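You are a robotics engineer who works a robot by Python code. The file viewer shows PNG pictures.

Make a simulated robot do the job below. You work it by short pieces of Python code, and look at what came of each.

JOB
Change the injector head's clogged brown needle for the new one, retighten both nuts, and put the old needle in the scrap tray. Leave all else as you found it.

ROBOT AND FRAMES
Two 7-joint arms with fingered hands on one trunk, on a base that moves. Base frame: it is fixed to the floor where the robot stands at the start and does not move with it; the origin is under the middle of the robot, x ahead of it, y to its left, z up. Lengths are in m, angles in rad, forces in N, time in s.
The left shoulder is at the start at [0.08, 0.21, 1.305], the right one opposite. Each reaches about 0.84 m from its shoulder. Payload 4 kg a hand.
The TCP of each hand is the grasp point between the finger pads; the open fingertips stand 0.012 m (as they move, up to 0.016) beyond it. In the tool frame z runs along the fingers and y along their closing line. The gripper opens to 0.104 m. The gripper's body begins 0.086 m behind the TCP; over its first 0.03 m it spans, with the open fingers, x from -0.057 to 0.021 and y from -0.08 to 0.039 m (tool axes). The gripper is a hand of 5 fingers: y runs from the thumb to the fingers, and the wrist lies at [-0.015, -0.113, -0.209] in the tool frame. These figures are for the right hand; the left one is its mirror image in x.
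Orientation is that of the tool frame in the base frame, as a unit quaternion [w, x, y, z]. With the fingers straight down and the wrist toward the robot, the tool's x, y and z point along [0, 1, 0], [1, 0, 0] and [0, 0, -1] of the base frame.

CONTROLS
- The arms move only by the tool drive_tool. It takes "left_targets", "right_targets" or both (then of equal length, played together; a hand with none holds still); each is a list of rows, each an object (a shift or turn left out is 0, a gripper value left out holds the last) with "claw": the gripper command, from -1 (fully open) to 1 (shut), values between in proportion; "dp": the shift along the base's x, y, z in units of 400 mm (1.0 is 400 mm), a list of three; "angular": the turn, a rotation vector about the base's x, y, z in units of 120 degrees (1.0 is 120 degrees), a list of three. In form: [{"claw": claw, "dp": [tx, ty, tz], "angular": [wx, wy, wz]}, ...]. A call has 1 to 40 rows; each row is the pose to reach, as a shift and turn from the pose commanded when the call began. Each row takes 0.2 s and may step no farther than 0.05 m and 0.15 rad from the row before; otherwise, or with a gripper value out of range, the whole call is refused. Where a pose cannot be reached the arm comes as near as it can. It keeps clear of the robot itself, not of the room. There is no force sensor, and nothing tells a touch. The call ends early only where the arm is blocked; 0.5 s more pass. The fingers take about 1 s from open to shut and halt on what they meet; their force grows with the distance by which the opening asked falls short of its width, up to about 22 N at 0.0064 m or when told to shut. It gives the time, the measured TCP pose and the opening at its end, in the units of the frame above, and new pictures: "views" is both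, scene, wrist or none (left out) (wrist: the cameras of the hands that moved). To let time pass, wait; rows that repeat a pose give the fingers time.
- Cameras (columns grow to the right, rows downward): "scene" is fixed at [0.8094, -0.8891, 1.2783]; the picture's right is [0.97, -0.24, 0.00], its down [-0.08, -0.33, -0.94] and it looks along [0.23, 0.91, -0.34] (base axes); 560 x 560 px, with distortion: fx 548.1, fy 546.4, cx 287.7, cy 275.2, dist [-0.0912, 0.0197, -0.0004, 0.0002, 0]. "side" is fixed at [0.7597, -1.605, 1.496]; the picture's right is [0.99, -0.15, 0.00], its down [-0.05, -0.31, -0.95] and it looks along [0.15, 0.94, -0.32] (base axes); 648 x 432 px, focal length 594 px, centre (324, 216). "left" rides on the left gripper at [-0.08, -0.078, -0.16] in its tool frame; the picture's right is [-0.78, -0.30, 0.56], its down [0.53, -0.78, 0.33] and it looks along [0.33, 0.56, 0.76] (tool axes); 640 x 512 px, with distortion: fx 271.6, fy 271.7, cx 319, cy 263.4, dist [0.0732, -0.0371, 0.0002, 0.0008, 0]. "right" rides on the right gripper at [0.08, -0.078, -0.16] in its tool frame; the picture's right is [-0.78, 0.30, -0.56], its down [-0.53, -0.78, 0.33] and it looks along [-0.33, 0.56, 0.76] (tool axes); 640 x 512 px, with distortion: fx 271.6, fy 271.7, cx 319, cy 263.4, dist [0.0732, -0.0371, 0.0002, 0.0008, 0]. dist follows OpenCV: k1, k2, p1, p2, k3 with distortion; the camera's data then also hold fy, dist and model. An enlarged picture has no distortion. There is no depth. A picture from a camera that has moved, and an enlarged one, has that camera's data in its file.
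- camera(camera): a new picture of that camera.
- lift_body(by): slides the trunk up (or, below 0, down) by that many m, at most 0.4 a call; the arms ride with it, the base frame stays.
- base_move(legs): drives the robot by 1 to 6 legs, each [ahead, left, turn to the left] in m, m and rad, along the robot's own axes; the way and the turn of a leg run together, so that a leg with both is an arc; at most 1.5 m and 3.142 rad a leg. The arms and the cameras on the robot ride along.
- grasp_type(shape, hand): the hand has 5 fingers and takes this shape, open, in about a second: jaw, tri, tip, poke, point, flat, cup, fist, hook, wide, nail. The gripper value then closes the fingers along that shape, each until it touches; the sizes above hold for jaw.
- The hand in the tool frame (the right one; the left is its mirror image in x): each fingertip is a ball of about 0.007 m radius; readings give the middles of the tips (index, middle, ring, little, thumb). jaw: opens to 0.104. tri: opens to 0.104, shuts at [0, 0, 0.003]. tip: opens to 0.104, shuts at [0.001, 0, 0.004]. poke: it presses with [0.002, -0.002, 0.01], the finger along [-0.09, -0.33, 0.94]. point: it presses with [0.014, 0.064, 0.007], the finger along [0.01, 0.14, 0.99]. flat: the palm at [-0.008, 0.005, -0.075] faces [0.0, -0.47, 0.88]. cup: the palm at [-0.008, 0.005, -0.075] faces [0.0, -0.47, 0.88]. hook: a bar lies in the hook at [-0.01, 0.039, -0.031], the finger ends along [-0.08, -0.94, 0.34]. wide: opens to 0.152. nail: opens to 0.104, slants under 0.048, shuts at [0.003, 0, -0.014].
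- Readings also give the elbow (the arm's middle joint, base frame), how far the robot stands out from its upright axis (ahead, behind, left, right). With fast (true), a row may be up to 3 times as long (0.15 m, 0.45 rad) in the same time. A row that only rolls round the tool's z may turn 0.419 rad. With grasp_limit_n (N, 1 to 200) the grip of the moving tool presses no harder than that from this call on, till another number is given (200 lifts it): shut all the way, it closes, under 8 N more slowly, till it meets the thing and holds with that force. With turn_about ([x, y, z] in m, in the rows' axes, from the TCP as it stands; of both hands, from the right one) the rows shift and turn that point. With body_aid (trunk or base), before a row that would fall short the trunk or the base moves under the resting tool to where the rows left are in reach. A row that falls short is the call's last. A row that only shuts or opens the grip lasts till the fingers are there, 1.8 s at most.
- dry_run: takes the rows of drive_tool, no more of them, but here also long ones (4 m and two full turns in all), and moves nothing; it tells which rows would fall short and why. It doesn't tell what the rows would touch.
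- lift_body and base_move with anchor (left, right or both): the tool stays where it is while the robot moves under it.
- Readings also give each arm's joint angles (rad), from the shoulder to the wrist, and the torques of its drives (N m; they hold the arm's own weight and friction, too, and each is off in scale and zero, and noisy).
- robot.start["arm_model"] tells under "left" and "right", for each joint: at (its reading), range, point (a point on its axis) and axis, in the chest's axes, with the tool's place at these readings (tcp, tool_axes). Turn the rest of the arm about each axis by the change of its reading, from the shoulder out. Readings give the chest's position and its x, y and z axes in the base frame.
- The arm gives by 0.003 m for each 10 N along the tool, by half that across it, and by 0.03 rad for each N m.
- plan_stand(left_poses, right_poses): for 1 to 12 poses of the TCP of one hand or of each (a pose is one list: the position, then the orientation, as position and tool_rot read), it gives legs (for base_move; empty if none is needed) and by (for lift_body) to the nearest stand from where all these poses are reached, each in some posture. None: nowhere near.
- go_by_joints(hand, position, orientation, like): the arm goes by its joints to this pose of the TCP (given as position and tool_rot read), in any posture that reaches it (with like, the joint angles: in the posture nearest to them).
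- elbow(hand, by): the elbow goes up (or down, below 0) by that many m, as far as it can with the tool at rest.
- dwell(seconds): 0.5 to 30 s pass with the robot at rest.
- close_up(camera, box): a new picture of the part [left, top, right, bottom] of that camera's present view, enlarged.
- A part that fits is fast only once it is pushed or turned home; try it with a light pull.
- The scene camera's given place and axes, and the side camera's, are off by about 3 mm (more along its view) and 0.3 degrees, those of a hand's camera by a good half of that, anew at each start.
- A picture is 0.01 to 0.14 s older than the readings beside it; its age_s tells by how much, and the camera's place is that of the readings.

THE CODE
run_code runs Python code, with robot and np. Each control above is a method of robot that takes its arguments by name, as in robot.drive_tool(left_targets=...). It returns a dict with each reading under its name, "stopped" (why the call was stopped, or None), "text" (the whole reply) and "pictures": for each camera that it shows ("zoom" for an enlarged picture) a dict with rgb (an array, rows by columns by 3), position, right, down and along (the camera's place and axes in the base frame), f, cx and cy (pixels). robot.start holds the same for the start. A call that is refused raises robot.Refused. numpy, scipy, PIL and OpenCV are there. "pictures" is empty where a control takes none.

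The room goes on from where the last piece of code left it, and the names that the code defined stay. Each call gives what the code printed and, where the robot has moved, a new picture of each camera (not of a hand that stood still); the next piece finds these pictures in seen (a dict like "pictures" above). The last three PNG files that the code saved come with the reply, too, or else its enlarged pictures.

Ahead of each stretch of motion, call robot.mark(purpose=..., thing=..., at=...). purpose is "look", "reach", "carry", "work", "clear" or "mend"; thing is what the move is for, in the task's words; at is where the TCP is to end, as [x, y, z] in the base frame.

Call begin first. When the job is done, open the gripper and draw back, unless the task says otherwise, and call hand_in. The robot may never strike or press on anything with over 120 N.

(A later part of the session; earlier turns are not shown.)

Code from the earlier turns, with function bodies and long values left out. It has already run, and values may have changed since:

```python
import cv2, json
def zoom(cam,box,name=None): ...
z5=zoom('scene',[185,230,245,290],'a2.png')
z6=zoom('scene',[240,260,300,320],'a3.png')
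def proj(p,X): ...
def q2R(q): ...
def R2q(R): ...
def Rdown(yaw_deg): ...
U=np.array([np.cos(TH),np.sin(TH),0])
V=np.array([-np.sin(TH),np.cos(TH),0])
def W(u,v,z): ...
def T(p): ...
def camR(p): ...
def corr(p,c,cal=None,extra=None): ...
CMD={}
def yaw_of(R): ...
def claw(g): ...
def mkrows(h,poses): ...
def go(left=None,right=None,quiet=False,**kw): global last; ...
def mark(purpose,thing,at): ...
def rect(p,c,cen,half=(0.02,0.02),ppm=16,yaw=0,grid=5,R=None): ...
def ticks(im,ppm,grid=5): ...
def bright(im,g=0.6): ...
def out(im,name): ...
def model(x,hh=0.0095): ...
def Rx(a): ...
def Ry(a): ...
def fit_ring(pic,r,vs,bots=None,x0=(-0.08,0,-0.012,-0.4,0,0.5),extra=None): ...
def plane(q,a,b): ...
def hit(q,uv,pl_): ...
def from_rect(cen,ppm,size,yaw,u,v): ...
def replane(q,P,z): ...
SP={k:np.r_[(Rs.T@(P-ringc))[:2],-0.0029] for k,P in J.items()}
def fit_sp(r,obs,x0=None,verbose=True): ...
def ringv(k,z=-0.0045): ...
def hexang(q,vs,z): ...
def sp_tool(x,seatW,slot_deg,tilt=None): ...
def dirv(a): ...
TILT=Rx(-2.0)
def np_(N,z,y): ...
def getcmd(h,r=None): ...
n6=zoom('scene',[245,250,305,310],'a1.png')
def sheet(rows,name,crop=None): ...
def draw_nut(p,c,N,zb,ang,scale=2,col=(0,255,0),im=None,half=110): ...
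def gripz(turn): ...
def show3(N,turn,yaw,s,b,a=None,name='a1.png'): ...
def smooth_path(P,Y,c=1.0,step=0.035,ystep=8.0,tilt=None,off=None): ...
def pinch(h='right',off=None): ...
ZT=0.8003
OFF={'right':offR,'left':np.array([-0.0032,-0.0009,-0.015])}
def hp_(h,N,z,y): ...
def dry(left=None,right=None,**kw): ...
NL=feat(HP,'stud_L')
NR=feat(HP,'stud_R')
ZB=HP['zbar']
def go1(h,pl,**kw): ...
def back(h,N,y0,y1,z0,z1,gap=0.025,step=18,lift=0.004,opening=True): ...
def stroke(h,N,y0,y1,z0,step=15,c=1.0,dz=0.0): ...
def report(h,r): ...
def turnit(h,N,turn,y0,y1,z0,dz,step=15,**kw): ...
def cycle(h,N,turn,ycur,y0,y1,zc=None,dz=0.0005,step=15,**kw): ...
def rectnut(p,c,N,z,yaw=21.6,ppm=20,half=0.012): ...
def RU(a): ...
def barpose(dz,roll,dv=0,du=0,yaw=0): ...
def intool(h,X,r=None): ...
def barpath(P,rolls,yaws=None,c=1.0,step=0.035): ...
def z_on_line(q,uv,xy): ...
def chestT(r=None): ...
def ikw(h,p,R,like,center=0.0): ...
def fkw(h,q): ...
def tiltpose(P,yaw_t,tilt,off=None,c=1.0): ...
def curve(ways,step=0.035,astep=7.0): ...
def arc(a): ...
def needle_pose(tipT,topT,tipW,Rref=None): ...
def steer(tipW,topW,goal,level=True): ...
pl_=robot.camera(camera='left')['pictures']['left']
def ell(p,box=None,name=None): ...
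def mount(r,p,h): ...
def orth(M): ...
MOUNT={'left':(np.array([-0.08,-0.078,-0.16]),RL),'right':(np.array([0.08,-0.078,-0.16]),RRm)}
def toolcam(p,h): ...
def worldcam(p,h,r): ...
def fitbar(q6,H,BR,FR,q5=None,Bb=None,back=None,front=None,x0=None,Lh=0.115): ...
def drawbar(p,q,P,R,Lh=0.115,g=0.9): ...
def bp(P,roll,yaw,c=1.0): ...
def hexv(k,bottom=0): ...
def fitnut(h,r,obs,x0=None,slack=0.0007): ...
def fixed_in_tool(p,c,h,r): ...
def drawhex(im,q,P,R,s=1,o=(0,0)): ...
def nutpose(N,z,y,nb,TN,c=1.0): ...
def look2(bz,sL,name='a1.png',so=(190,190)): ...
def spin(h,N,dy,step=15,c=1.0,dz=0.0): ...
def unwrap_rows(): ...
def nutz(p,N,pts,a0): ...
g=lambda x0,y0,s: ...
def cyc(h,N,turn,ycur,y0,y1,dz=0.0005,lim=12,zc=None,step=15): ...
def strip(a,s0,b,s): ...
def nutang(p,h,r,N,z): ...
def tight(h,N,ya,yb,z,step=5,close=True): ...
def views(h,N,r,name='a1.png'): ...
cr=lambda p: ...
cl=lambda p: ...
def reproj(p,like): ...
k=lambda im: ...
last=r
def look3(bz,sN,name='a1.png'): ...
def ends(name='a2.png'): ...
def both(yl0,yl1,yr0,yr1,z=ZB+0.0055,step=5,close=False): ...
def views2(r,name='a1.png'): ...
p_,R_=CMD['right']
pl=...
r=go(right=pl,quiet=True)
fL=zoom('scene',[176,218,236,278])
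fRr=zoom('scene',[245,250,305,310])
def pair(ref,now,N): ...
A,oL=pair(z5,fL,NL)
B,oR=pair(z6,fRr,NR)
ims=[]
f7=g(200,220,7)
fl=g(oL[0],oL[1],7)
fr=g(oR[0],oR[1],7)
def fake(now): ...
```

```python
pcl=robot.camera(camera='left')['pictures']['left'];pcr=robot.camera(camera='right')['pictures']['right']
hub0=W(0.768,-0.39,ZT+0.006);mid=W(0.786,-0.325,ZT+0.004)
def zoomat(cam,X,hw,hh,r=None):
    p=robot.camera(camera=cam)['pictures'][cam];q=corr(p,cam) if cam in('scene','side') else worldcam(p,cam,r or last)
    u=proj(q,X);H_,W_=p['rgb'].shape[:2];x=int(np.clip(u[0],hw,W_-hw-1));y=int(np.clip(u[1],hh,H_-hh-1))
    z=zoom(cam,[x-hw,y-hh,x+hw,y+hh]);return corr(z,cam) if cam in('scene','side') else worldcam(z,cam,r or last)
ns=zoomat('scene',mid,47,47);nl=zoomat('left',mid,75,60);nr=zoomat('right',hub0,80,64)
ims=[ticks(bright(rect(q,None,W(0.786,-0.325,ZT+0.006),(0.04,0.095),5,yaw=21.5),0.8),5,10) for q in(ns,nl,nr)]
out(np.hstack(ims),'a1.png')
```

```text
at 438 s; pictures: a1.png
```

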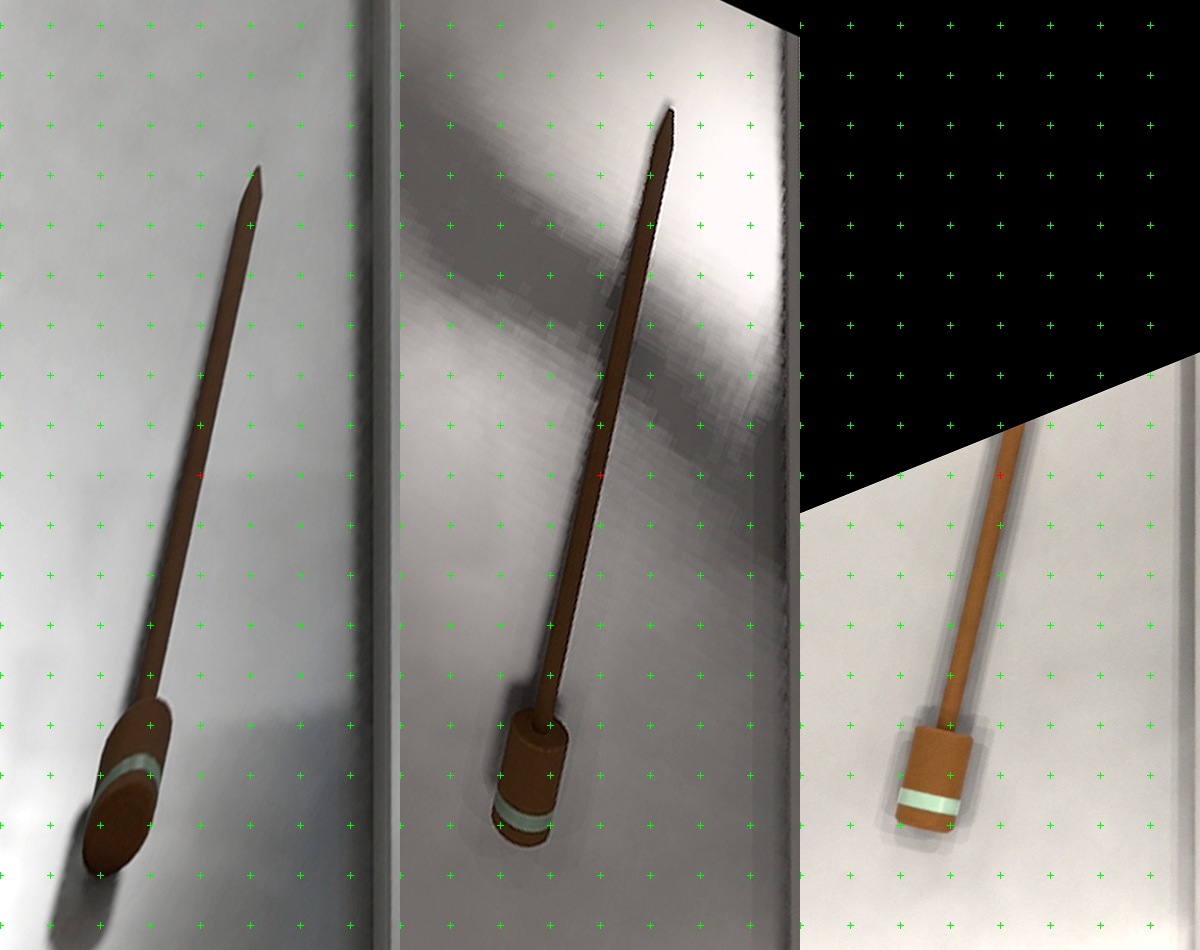

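```python
ims=[]
for nm in('d1','e1','e3','d3'):
    p=globals()[nm]
    ims.append(bright(rect(p,'left',[1.011,0.493,ZT+0.004],(0.11,0.03),7,yaw=124),0.8))
out(np.vstack(ims),'a1.png')
sp0=W(0.8315,0.112,ZT+0.004)
ss=zoomat('scene',sp0,47,47);sd=zoomat('side',sp0,54,36)
ims=[bright(rect(q,None,sp0,(0.11,0.03),7,yaw=-74+21.5),0.8) for q in(ss,sd)]
for nm in('y1','v4','y4'):
    ims.append(bright(rect(globals()[nm],'left',sp0,(0.11,0.03),7,yaw=-74+21.5)+1,0.8))
ims.append(bright(rect(pl_,'left',sp0,(0.11,0.03),7,yaw=-74+21.5),0.8))
out(np.vstack([ims[0],ims[1],ims[-1]]),'a2.png')
print(SP)
```

```text
{'tipA': array([ 0.1622,  0.0046, -0.0029]), 'inA': array([ 0.1486,  0.0075, -0.0029]), 'inB': array([ 0.145 , -0.0056, -0.0029]), 'tipB': array([ 0.1584, -0.0095, -0.0029]), 'seat': array([0.1506, 0.    , 0.    ]), 'ring': array([ 0.    ,  0.    , -0.0045])}
at 438 s; pictures: a1.png, a2.png
```

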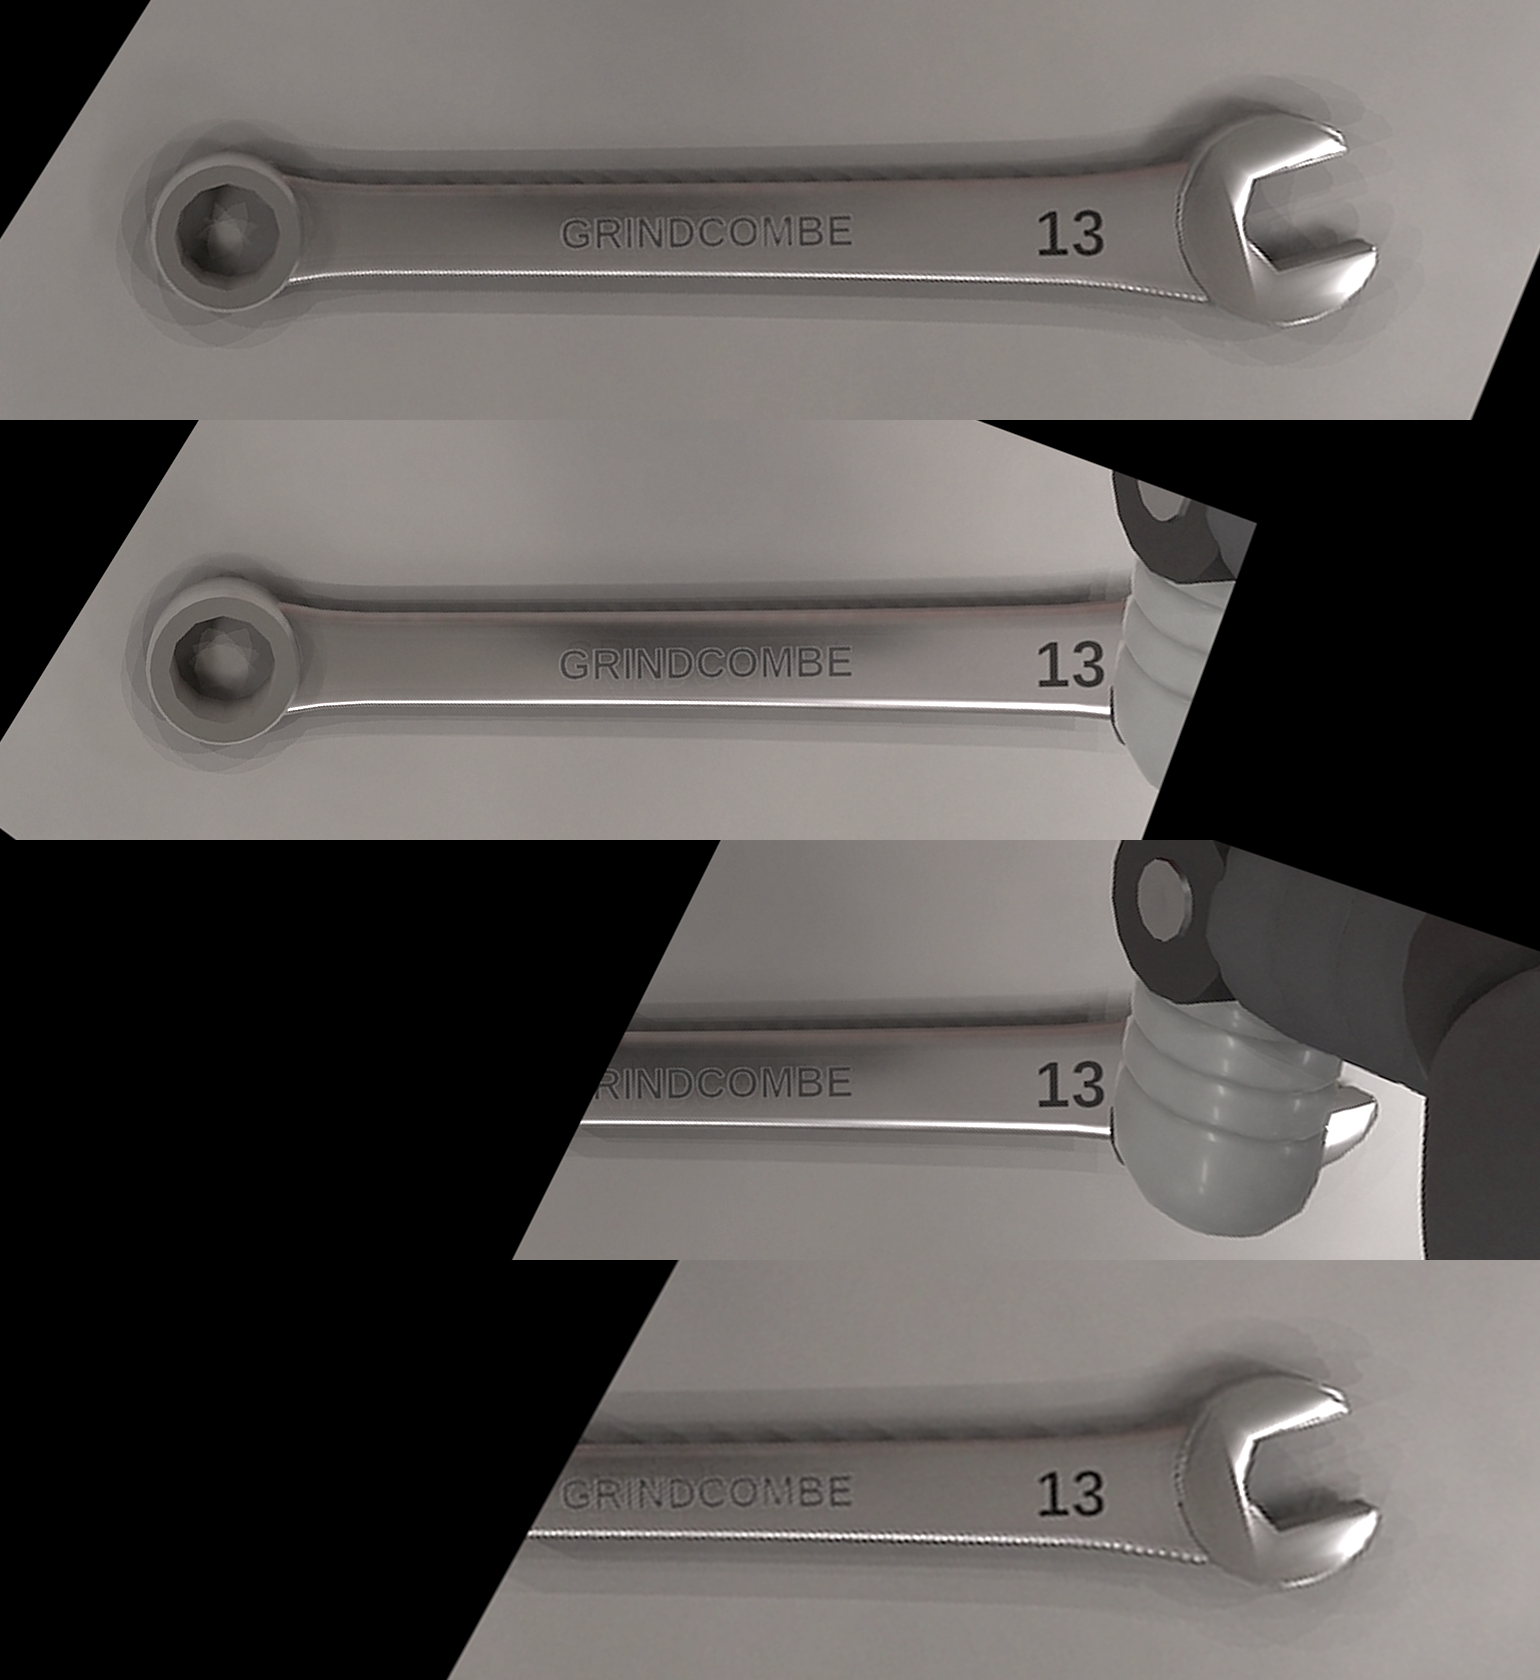

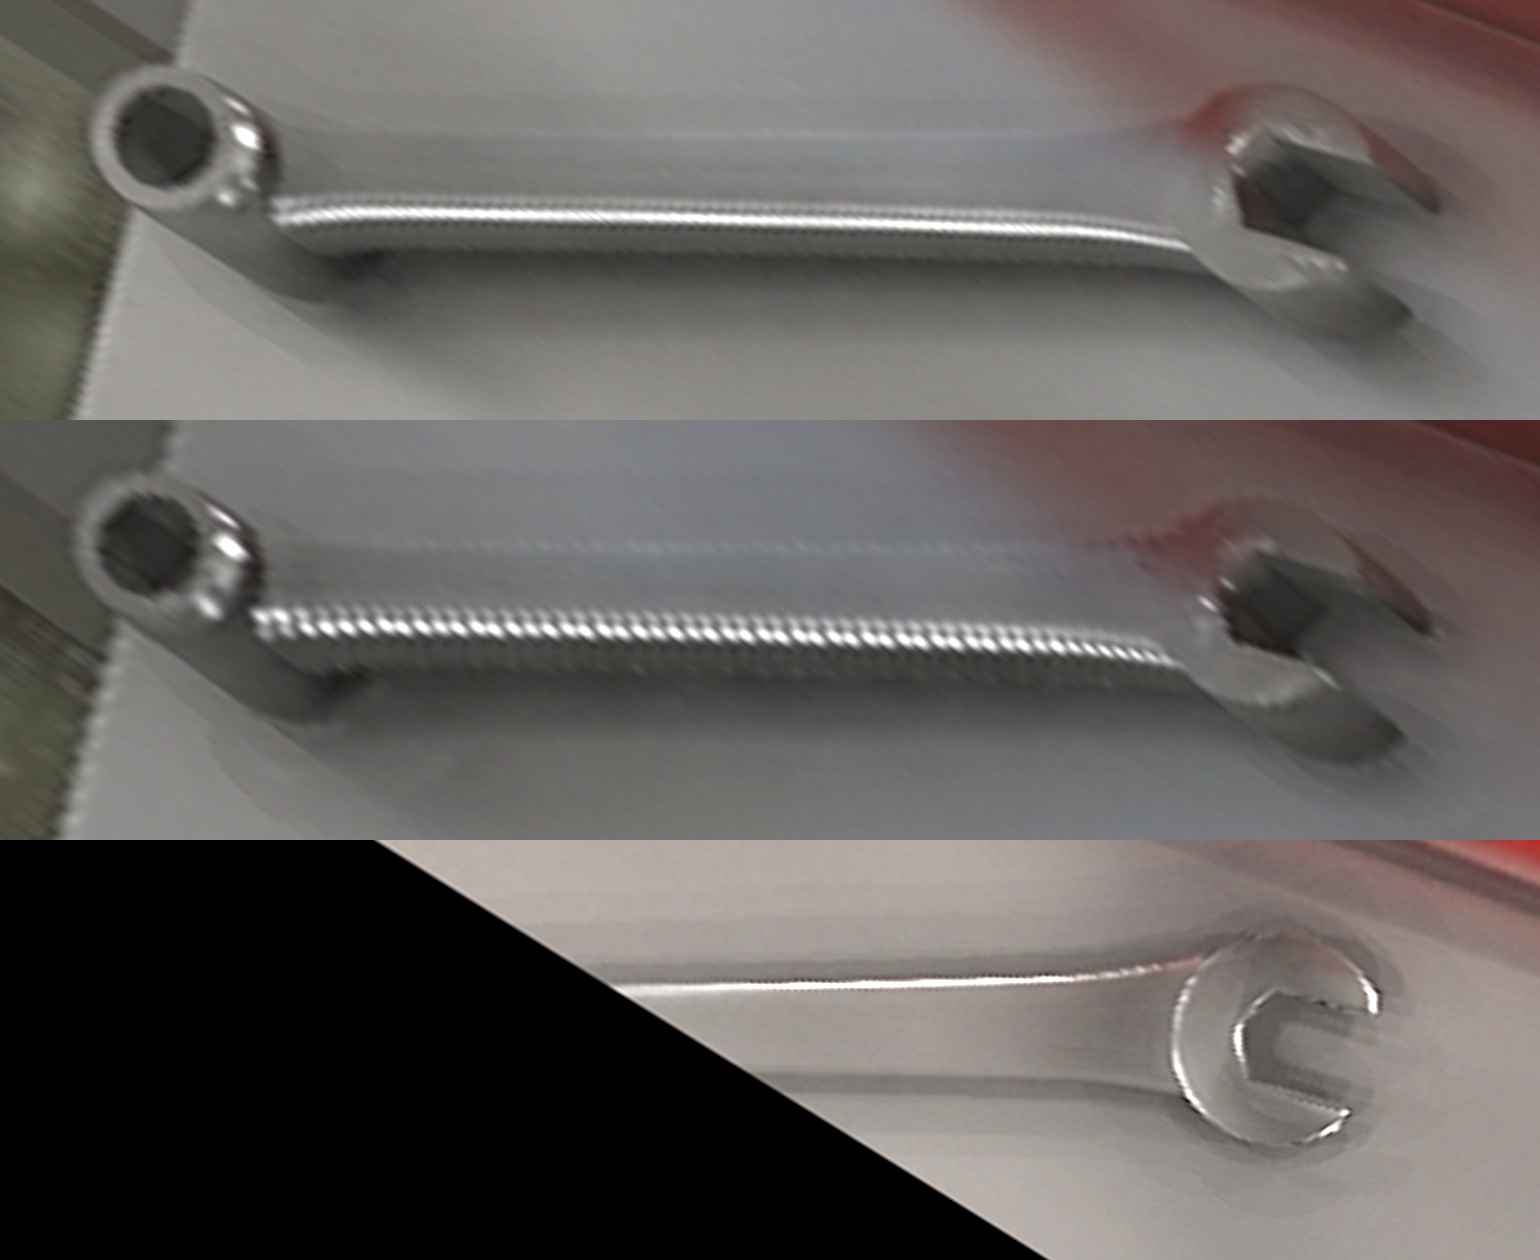

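```python
def pq(p,R): return [float(x) for x in p]+[float(x) for x in R2q(R)]
poses=[hp_('left',W(0.7728,-0.383,0),0.8045,-12.2),hp_('left',W(0.945,0.01,0),0.81,-4.7),hp_('left',W(0.811,0.184,0),0.8045,16),hp_('left',W(1.139,0.013,0),0.8045,12.5),hp_('left',W(1.105,0.165,0),0.965,12.5),hp_('left',W(1.105,0.165,0),1.02,12.5)]
print(robot.plan_stand(left_poses=[pq(*p) for p in poses])['text'])
for p in poses: print(dry(left=[(*p,None)]))
print(last['left_joint angles'],last['right_joint angles'],last['left_elbow'],last['right_elbow'])
```

```text
legs: [[0.0, 0.075, 0.0], [0.0, 0.0, -0.524]]
by: -0.3
every row is in reach
every row is in reach
every row is in reach
left hand would fall short: row 1 (row 1: joint 4 at its end (1 is at the shoulder); short by 0.094 m and 0.367 rad; the last pose is in reach with the trunk moved by -0.3 m; with body_aid the robot looks for a place from which the rows are in reach)
every row is in reach
every row is in reach
[-0.398, 0.382, 0.478, 1.555, 0.52, -1.812, -1.356] [0.803, 0.223, -0.901, 1.831, -0.079, -1.333, 0.398] [0.5495, 0.14, 1.1216] [0.634, -0.2828, 1.1118]
at 438 s; pictures: scene, side
```

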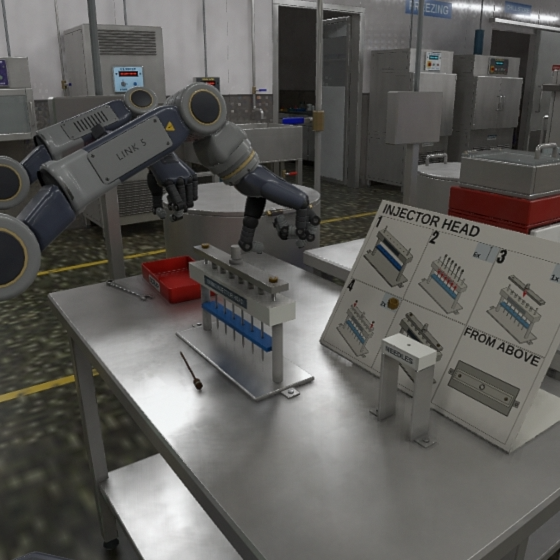

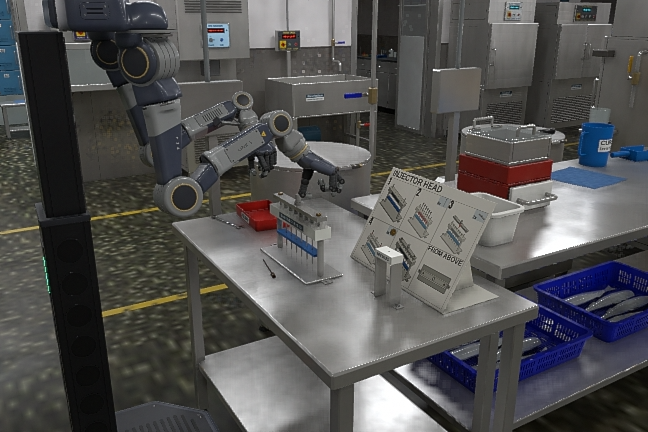

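```python
nd=np.array([np.sin(np.radians(12.2)),np.cos(np.radians(12.2))])
hubP=W(0.7722+0.003*nd[0],-0.3858+0.003*nd[1],0);OFF['left']=np.array([-0.0024,-0.0012,-0.015])
c=T(pinch('left',OFF['left']));hb=T(hubP)
Q=curve([(W(*c),-85),(W(0.79,-0.235,1.035),-58),(W(0.765,-0.32,0.975),-28),(W(0.768,-0.372,0.885),-14),(W(hb[0],hb[1],0.835),-12.2),(W(hb[0],hb[1],0.815),-12.2),(W(hb[0],hb[1],0.807),-12.2),(W(hb[0],hb[1],0.8045),-12.2)],step=0.035,astep=7.5)
plL=[(*hp_('left',q[:2],q[2],q[3]),claw(0.028)) for q in Q]
cr_=T(CMD['right'][0])
Q=curve([(W(*cr_),-17),(W(0.83,-0.53,1.08),-12),(W(0.73,-0.63,1.115),-4),(W(0.66,-0.68,1.12),0)],step=0.04)
plR=[(q[:3],Rdown(q[3]+21.6)@TILT,claw(0.08)) for q in Q]
print(len(plL),len(plR),dry(left=plL),dry(right=plR))
print(robot.dry_run(right_targets=mkrows('right',plR))['text'][:900])
```

```text
16 8 every row is in reach every row is in reach
every row is in reach
right fingertips at the last pose, as now bent (base frame): [[0.893, -0.379, 1.133], [0.861, -0.401, 1.167], [0.864, -0.418, 1.176], [0.867, -0.428, 1.182], [0.832, -0.402, 1.132]]
at 438 s; pictures: scene, side
```

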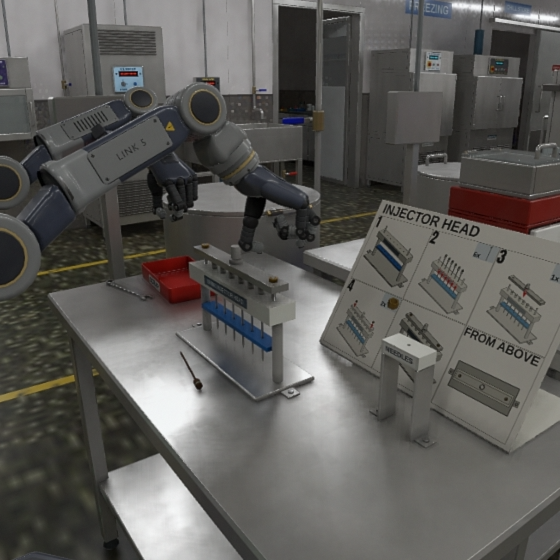

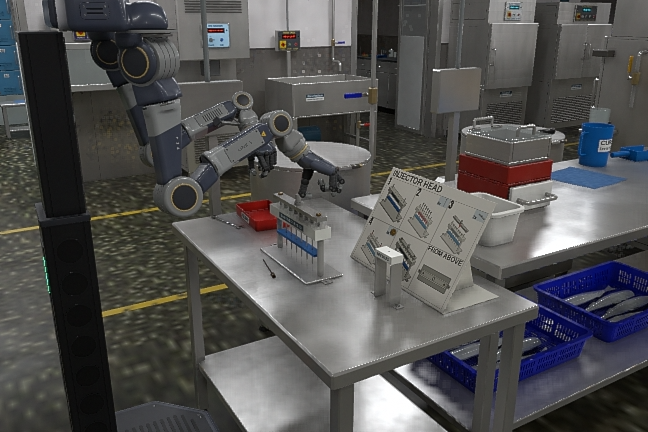

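```python
Q=curve([(W(*cr_),-17),(W(0.81,-0.535,1.07),-14),(W(0.64,-0.65,1.06),-12),(W(0.50,-0.71,1.0),-12)],step=0.04)
plR=[(q[:3],Rdown(q[3]+21.6)@TILT,claw(0.08)) for q in Q]
t1=dry(left=plL);t2=dry(right=plR);t3=dry(left=plL,right=plR+[plR[-1]]*(len(plL)-len(plR)));print(len(plR),t1,t2,t3)
assert all('every row' in t for t in(t1,t2,t3))
mark('reach','old needle',plL[-1][0]);r=go(left=plL,right=plR,quiet=True);report('left',r);report('right',r);print(r['left_fingertips'])
b=zoom('left',[240,240,400,368]);ns=zoomat('scene',hubP+[0,0,0.81],47,47)
out(np.hstack([bright(b['rgb'],0.8),cv2.resize(bright(ns['rgb'],0.8),(512,512))]),'a1.png')
```

```text
12 every row is in reach every row is in reach every row is in reach
err [ 1.9 -2.8  3.2] yaw -12.3 gap 0.0285 tips [array([ 0.8831, -0.0712,  0.8078]), array([ 0.8414, -0.0775,  0.808 ])] q 0.712 [-0.728, 1.286] tq7 -0.04 chest 1.4048
err [-0.4 -0.2 -2.3] yaw -11.8 gap 0.0797 tips [array([ 0.7712, -0.4693,  0.9955]), array([ 0.6775, -0.4856,  0.9926])] q 1.822 [-1.85, -1.489] tq7 0.0 chest 1.4048
[[-0.0014, 0.021, -0.0143], [0.0083, -0.0039, -0.048], [0.0247, -0.007, -0.0566], [0.0352, -0.0082, -0.062], [-0.0009, -0.0211, -0.0159]]
at 442 s; pictures: scene, right, left, side, a1.png
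```

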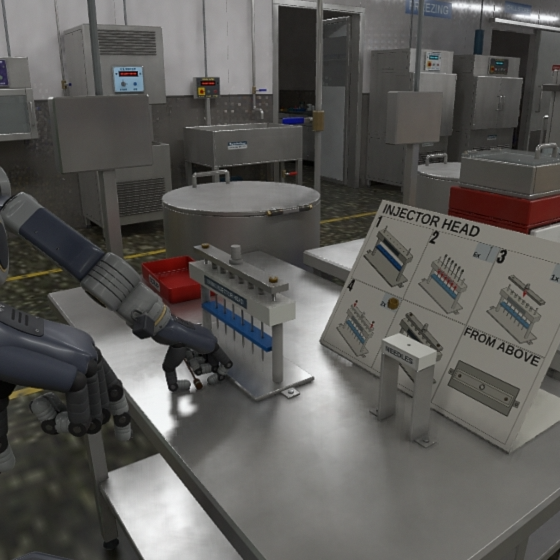

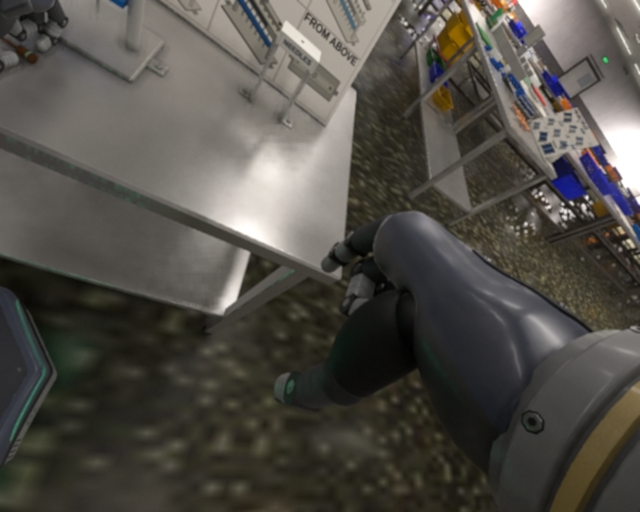

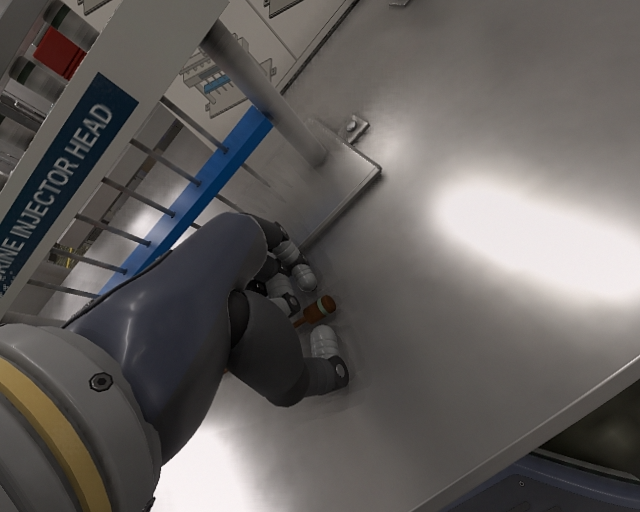

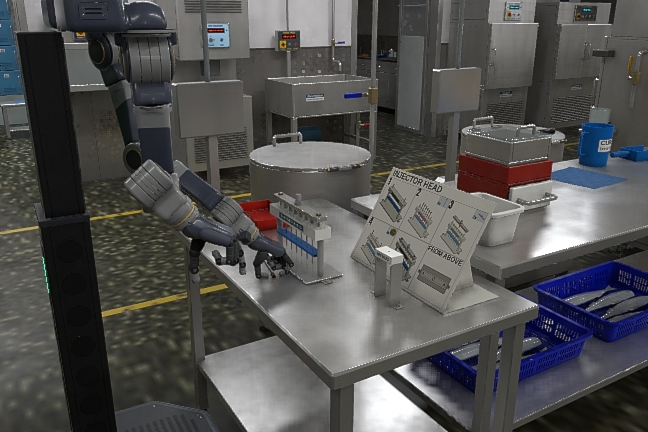

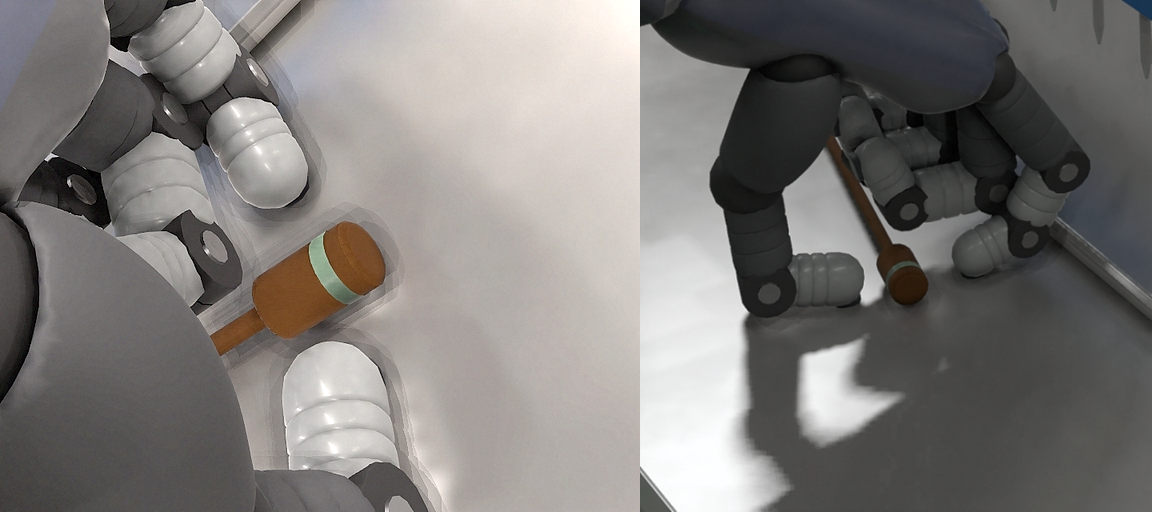

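```python
mark('reach','old needle',CMD['left'][0])
r=go(left=[(CMD['left'][0],CMD['left'][1],1.0)],quiet=True,grasp_limit_n=7);report('left',r);print(r['left_fingertips'])
pl=[(*hp_('left',hubP,z,-12.2),1.0) for z in(0.810,0.818,0.827,0.837,0.848)]
mark('carry','old needle',pl[-1][0])
r=go(left=pl,quiet=True);report('left',r);print(r['left_fingertips']);rh=r
b=zoom('left',[240,240,400,368]);ns=zoomat('scene',hubP+0.03*V+[0,0,0.86],55,55);nr=zoomat('right',hubP+0.05*V+[0,0,0.85],80,64)
out(np.hstack([bright(b['rgb'],0.8),cv2.resize(bright(ns['rgb'],0.8),(512,512)),bright(nr['rgb'],0.8)]),'a1.png')
# tray from the stored hand picture
out(np.hstack([ticks(bright(rect(pl_,'left',W(0.9515,0.0735,z),(0.085,0.13),4,yaw=16.8),0.8),4,10) for z in(0.8403,0.803)]),'a2.png')
```

```text
err [ 2.3 -2.5  2.2] yaw -12.3 gap 0.0178 tips [array([ 0.8757, -0.0737,  0.8065]), array([ 0.8461, -0.0779,  0.8071])] q 0.712 [-0.728, 1.288] tq7 0.01 chest 1.4047
[[-0.003, 0.0129, -0.0143], [0.0083, -0.0039, -0.048], [0.0247, -0.007, -0.0566], [0.0352, -0.0082, -0.062], [-0.0023, -0.017, -0.0159]]
err [-2.   0.7 -2. ] yaw -12.4 gap 0.0064 tips [array([ 0.8689, -0.0723,  0.8449]), array([ 0.8457, -0.0742,  0.846 ])] q 0.941 [-0.857, 1.141] tq7 0.06 chest 1.4042
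[[-0.0042, 0.0101, -0.0135], [0.0086, -0.004, -0.0556], [0.025, -0.0067, -0.0626], [0.0367, -0.008, -0.0678], [-0.0024, -0.0131, -0.0154]]
at 444 s; pictures: scene, left, side, a1.png, a2.png
```

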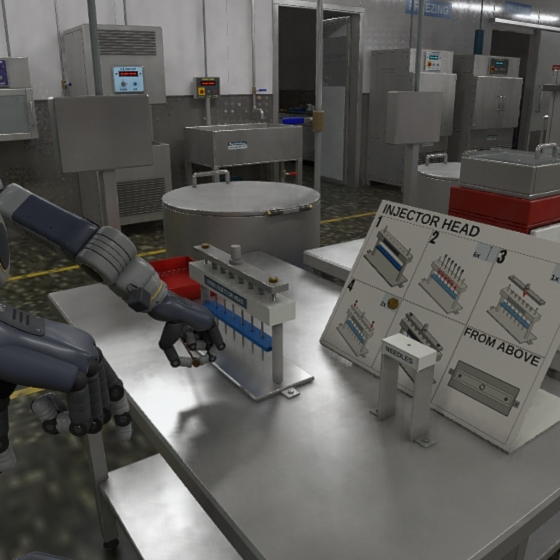

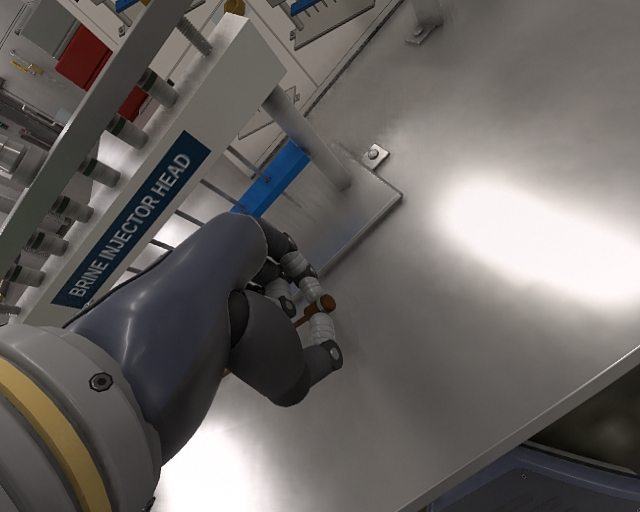

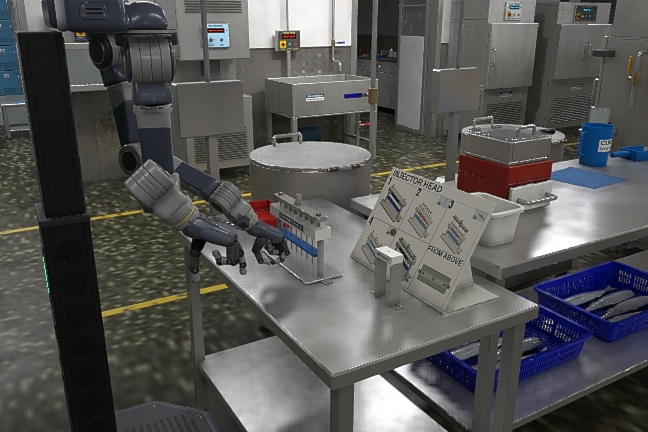

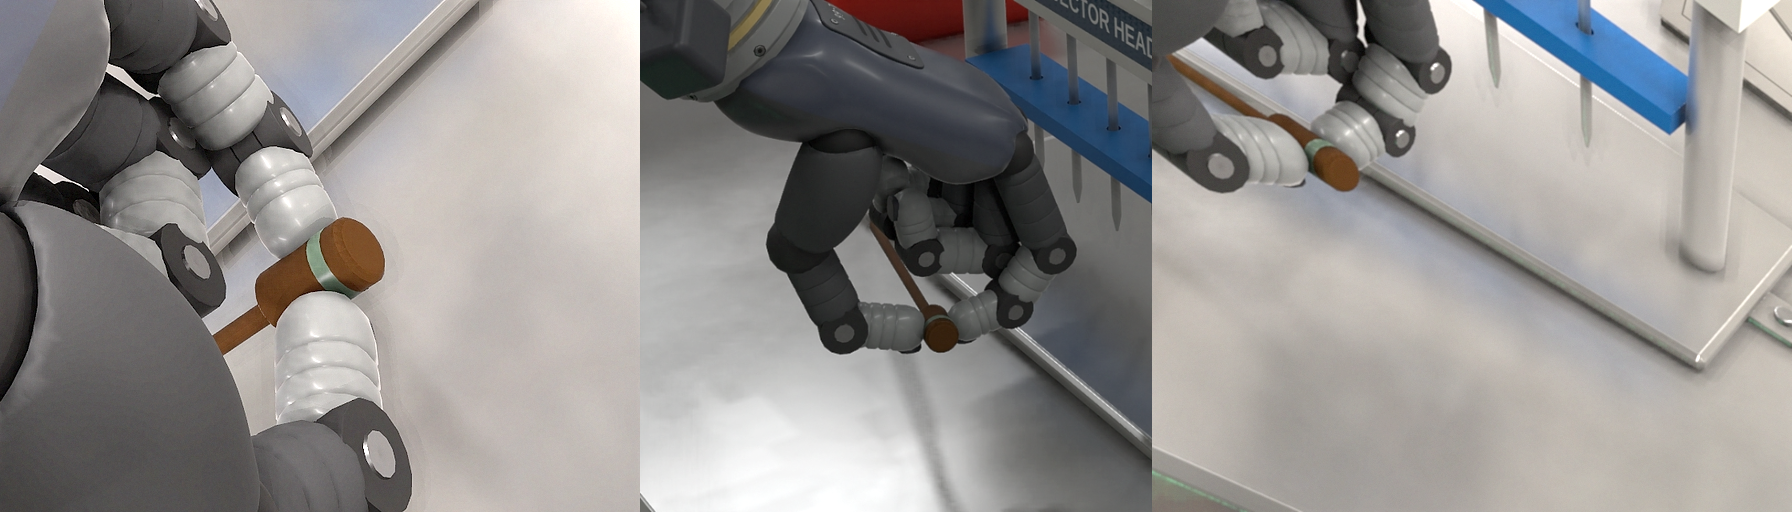

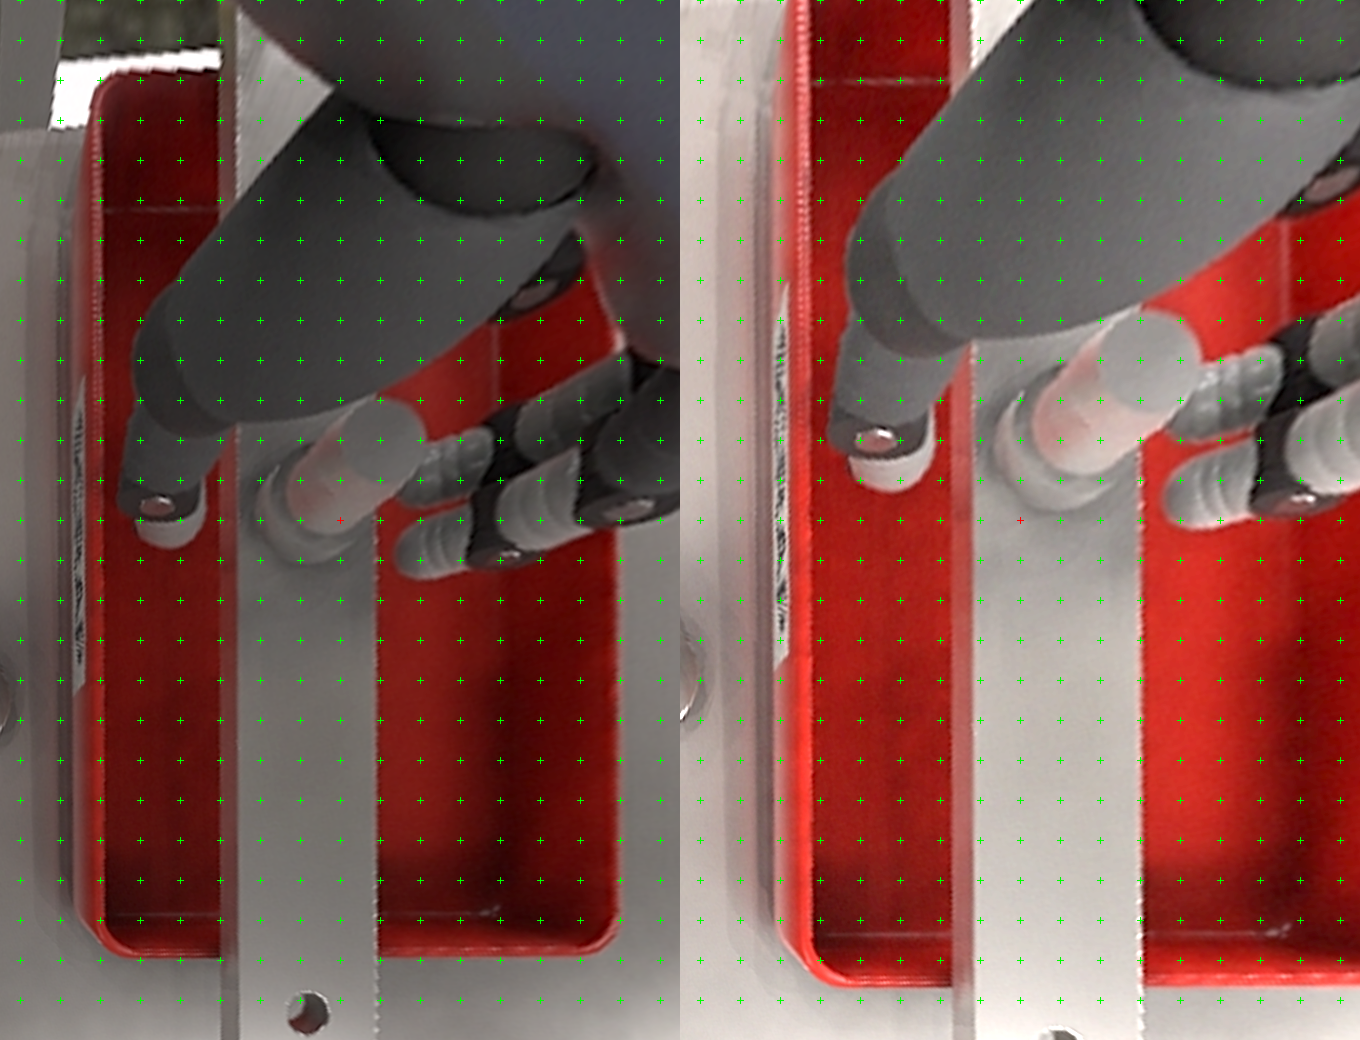

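```python
tp=(0.9543,0.0156)
c=T(pinch('left',OFF['left']))
Q=curve([(W(*c),-12.2),(W(0.77,-0.33,0.88),-11),(W(0.785,-0.16,0.90),-8),(W(0.87,-0.04,0.90),-5.5),(W(0.945,0.009,0.888),-4.7),(W(tp[0],tp[1],0.866),-4.7),(W(tp[0],tp[1],0.852),-4.7)],step=0.035)
pl=[(*hp_('left',q[:2],q[2],q[3]),1.0) for q in Q];t=dry(left=pl+[(*hp_('left',W(*tp,0),0.81,-4.7),1.0)]);print(len(pl),t);assert 'every row' in t
mark('carry','old needle',hp_('left',W(*tp,0),0.81,-4.7)[0]);r=go(left=pl,quiet=True);report('left',r);rh=r
pc=robot.camera(camera='left')['pictures']['left'];ns=zoomat('scene',W(*tp,0.85),47,47)
out(np.hstack([ticks(bright(rect(worldcam(pc,'left',r),None,W(*tp,0.8403),(0.085,0.085),4,yaw=16.8),0.8),4,10),cv2.resize(bright(ns['rgb'],0.8),(680,680))]),'a1.png')
print(T(np.array(r['left_position'])+q2R(r['left_tool_rot'])@OFF['left']))
```

```text
16 every row is in reach
err [ 1.2  0.8 -0.3] yaw -4.5 gap 0.0063 tips [array([0.8947, 0.3667, 0.8507]), array([0.8719, 0.3616, 0.8517])] q 0.949 [-0.667, -0.799] tq7 0.07 chest 1.4061
[0.9557 0.016  0.8518]
at 448 s; pictures: scene, left, side, a1.png
```

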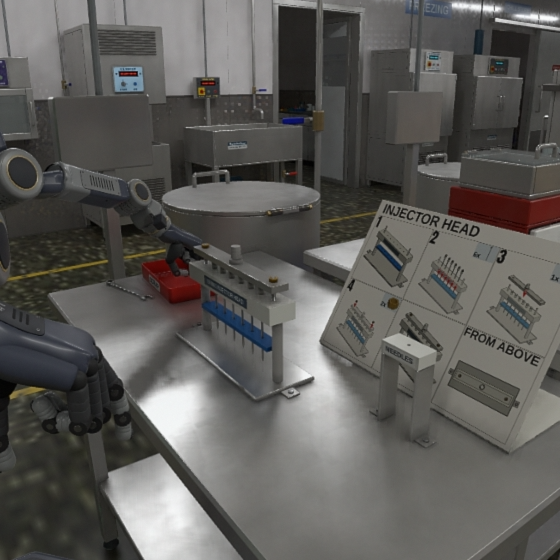

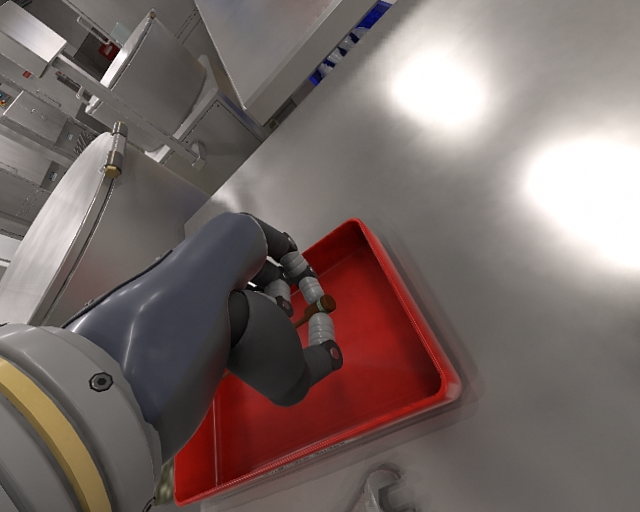

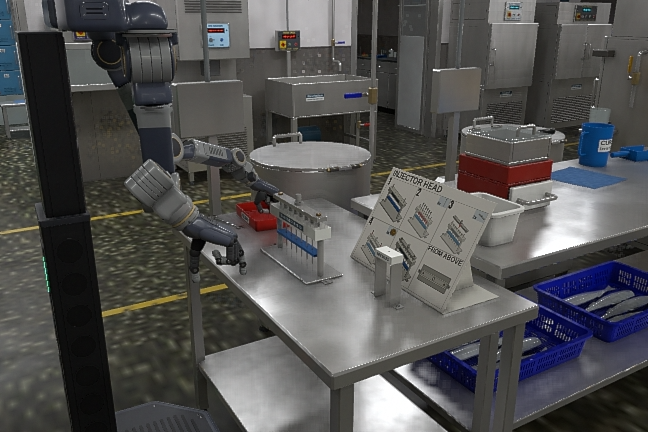

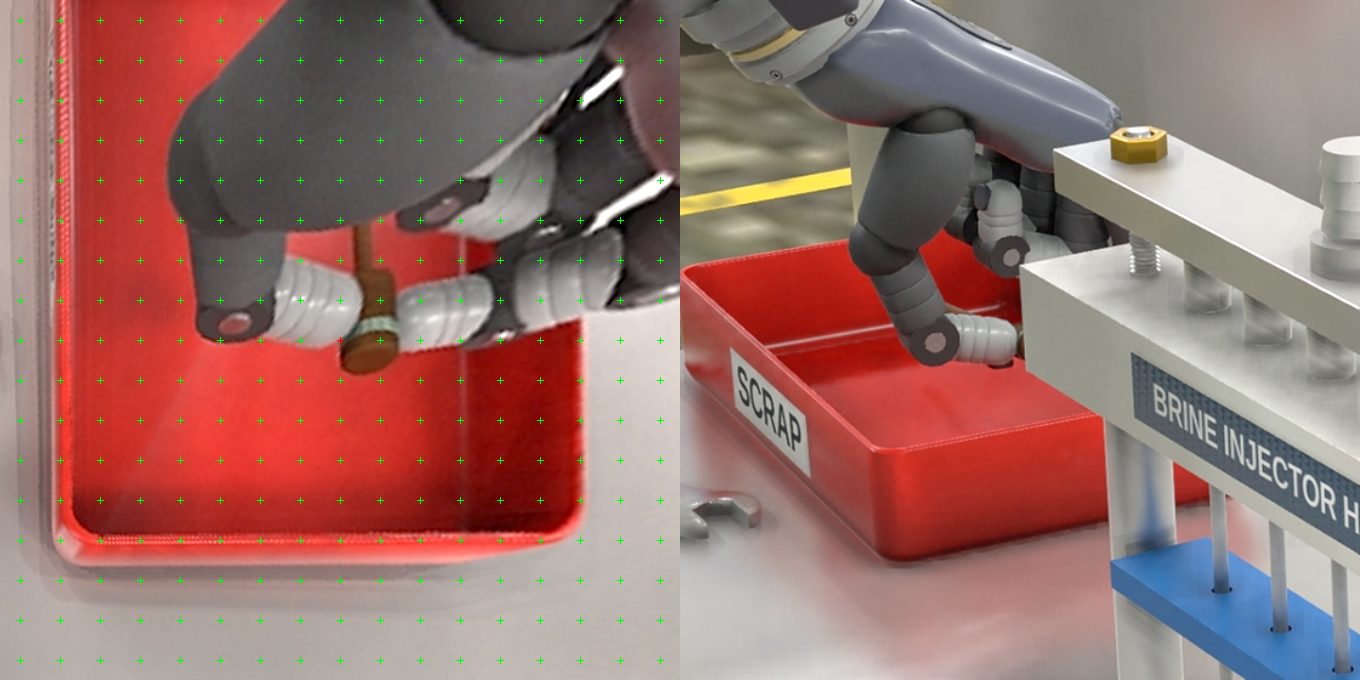

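```python
tq=W(tp[0]-0.0012,tp[1],0)
pl=[(*hp_('left',tq,z,-4.7),1.0) for z in(0.842,0.830,0.820,0.814,0.8105)]
mark('carry','old needle',pl[-1][0]);r=go(left=pl,quiet=True);report('left',r)
b=zoom('left',[200,180,480,404])
p_,R_=CMD['left']
pl=[(p_,R_,claw(0.019)),(p_+[0,0,0.003],R_,claw(0.019))]+[(p_+[0,0,z],R_,claw(0.019)) for z in(0.012,0.028,0.05,0.075)]
mark('clear','old needle',pl[-1][0]);r=go(left=pl,quiet=True);report('left',r);rh=r
pc=robot.camera(camera='left')['pictures']['left']
out(np.hstack([bright(b['rgb'],0.8),bright(pc['rgb'],0.8)]),'a1.png')
```

```text
err [2.2 1.2 1.9] yaw -4.5 gap 0.007 tips [array([0.8946, 0.3666, 0.8114]), array([0.8716, 0.3617, 0.8133])] q 0.747 [-0.525, -0.93] tq7 -0.05 chest 1.4045
err [-1.1 -1.  -0.8] yaw -4.5 gap 0.0186 tips [array([0.8971, 0.3671, 0.8844]), array([0.8653, 0.3575, 0.8836])] q 1.103 [-0.775, -0.719] tq7 0.06 chest 1.4056
at 451 s; pictures: scene, left, side, a1.png
```

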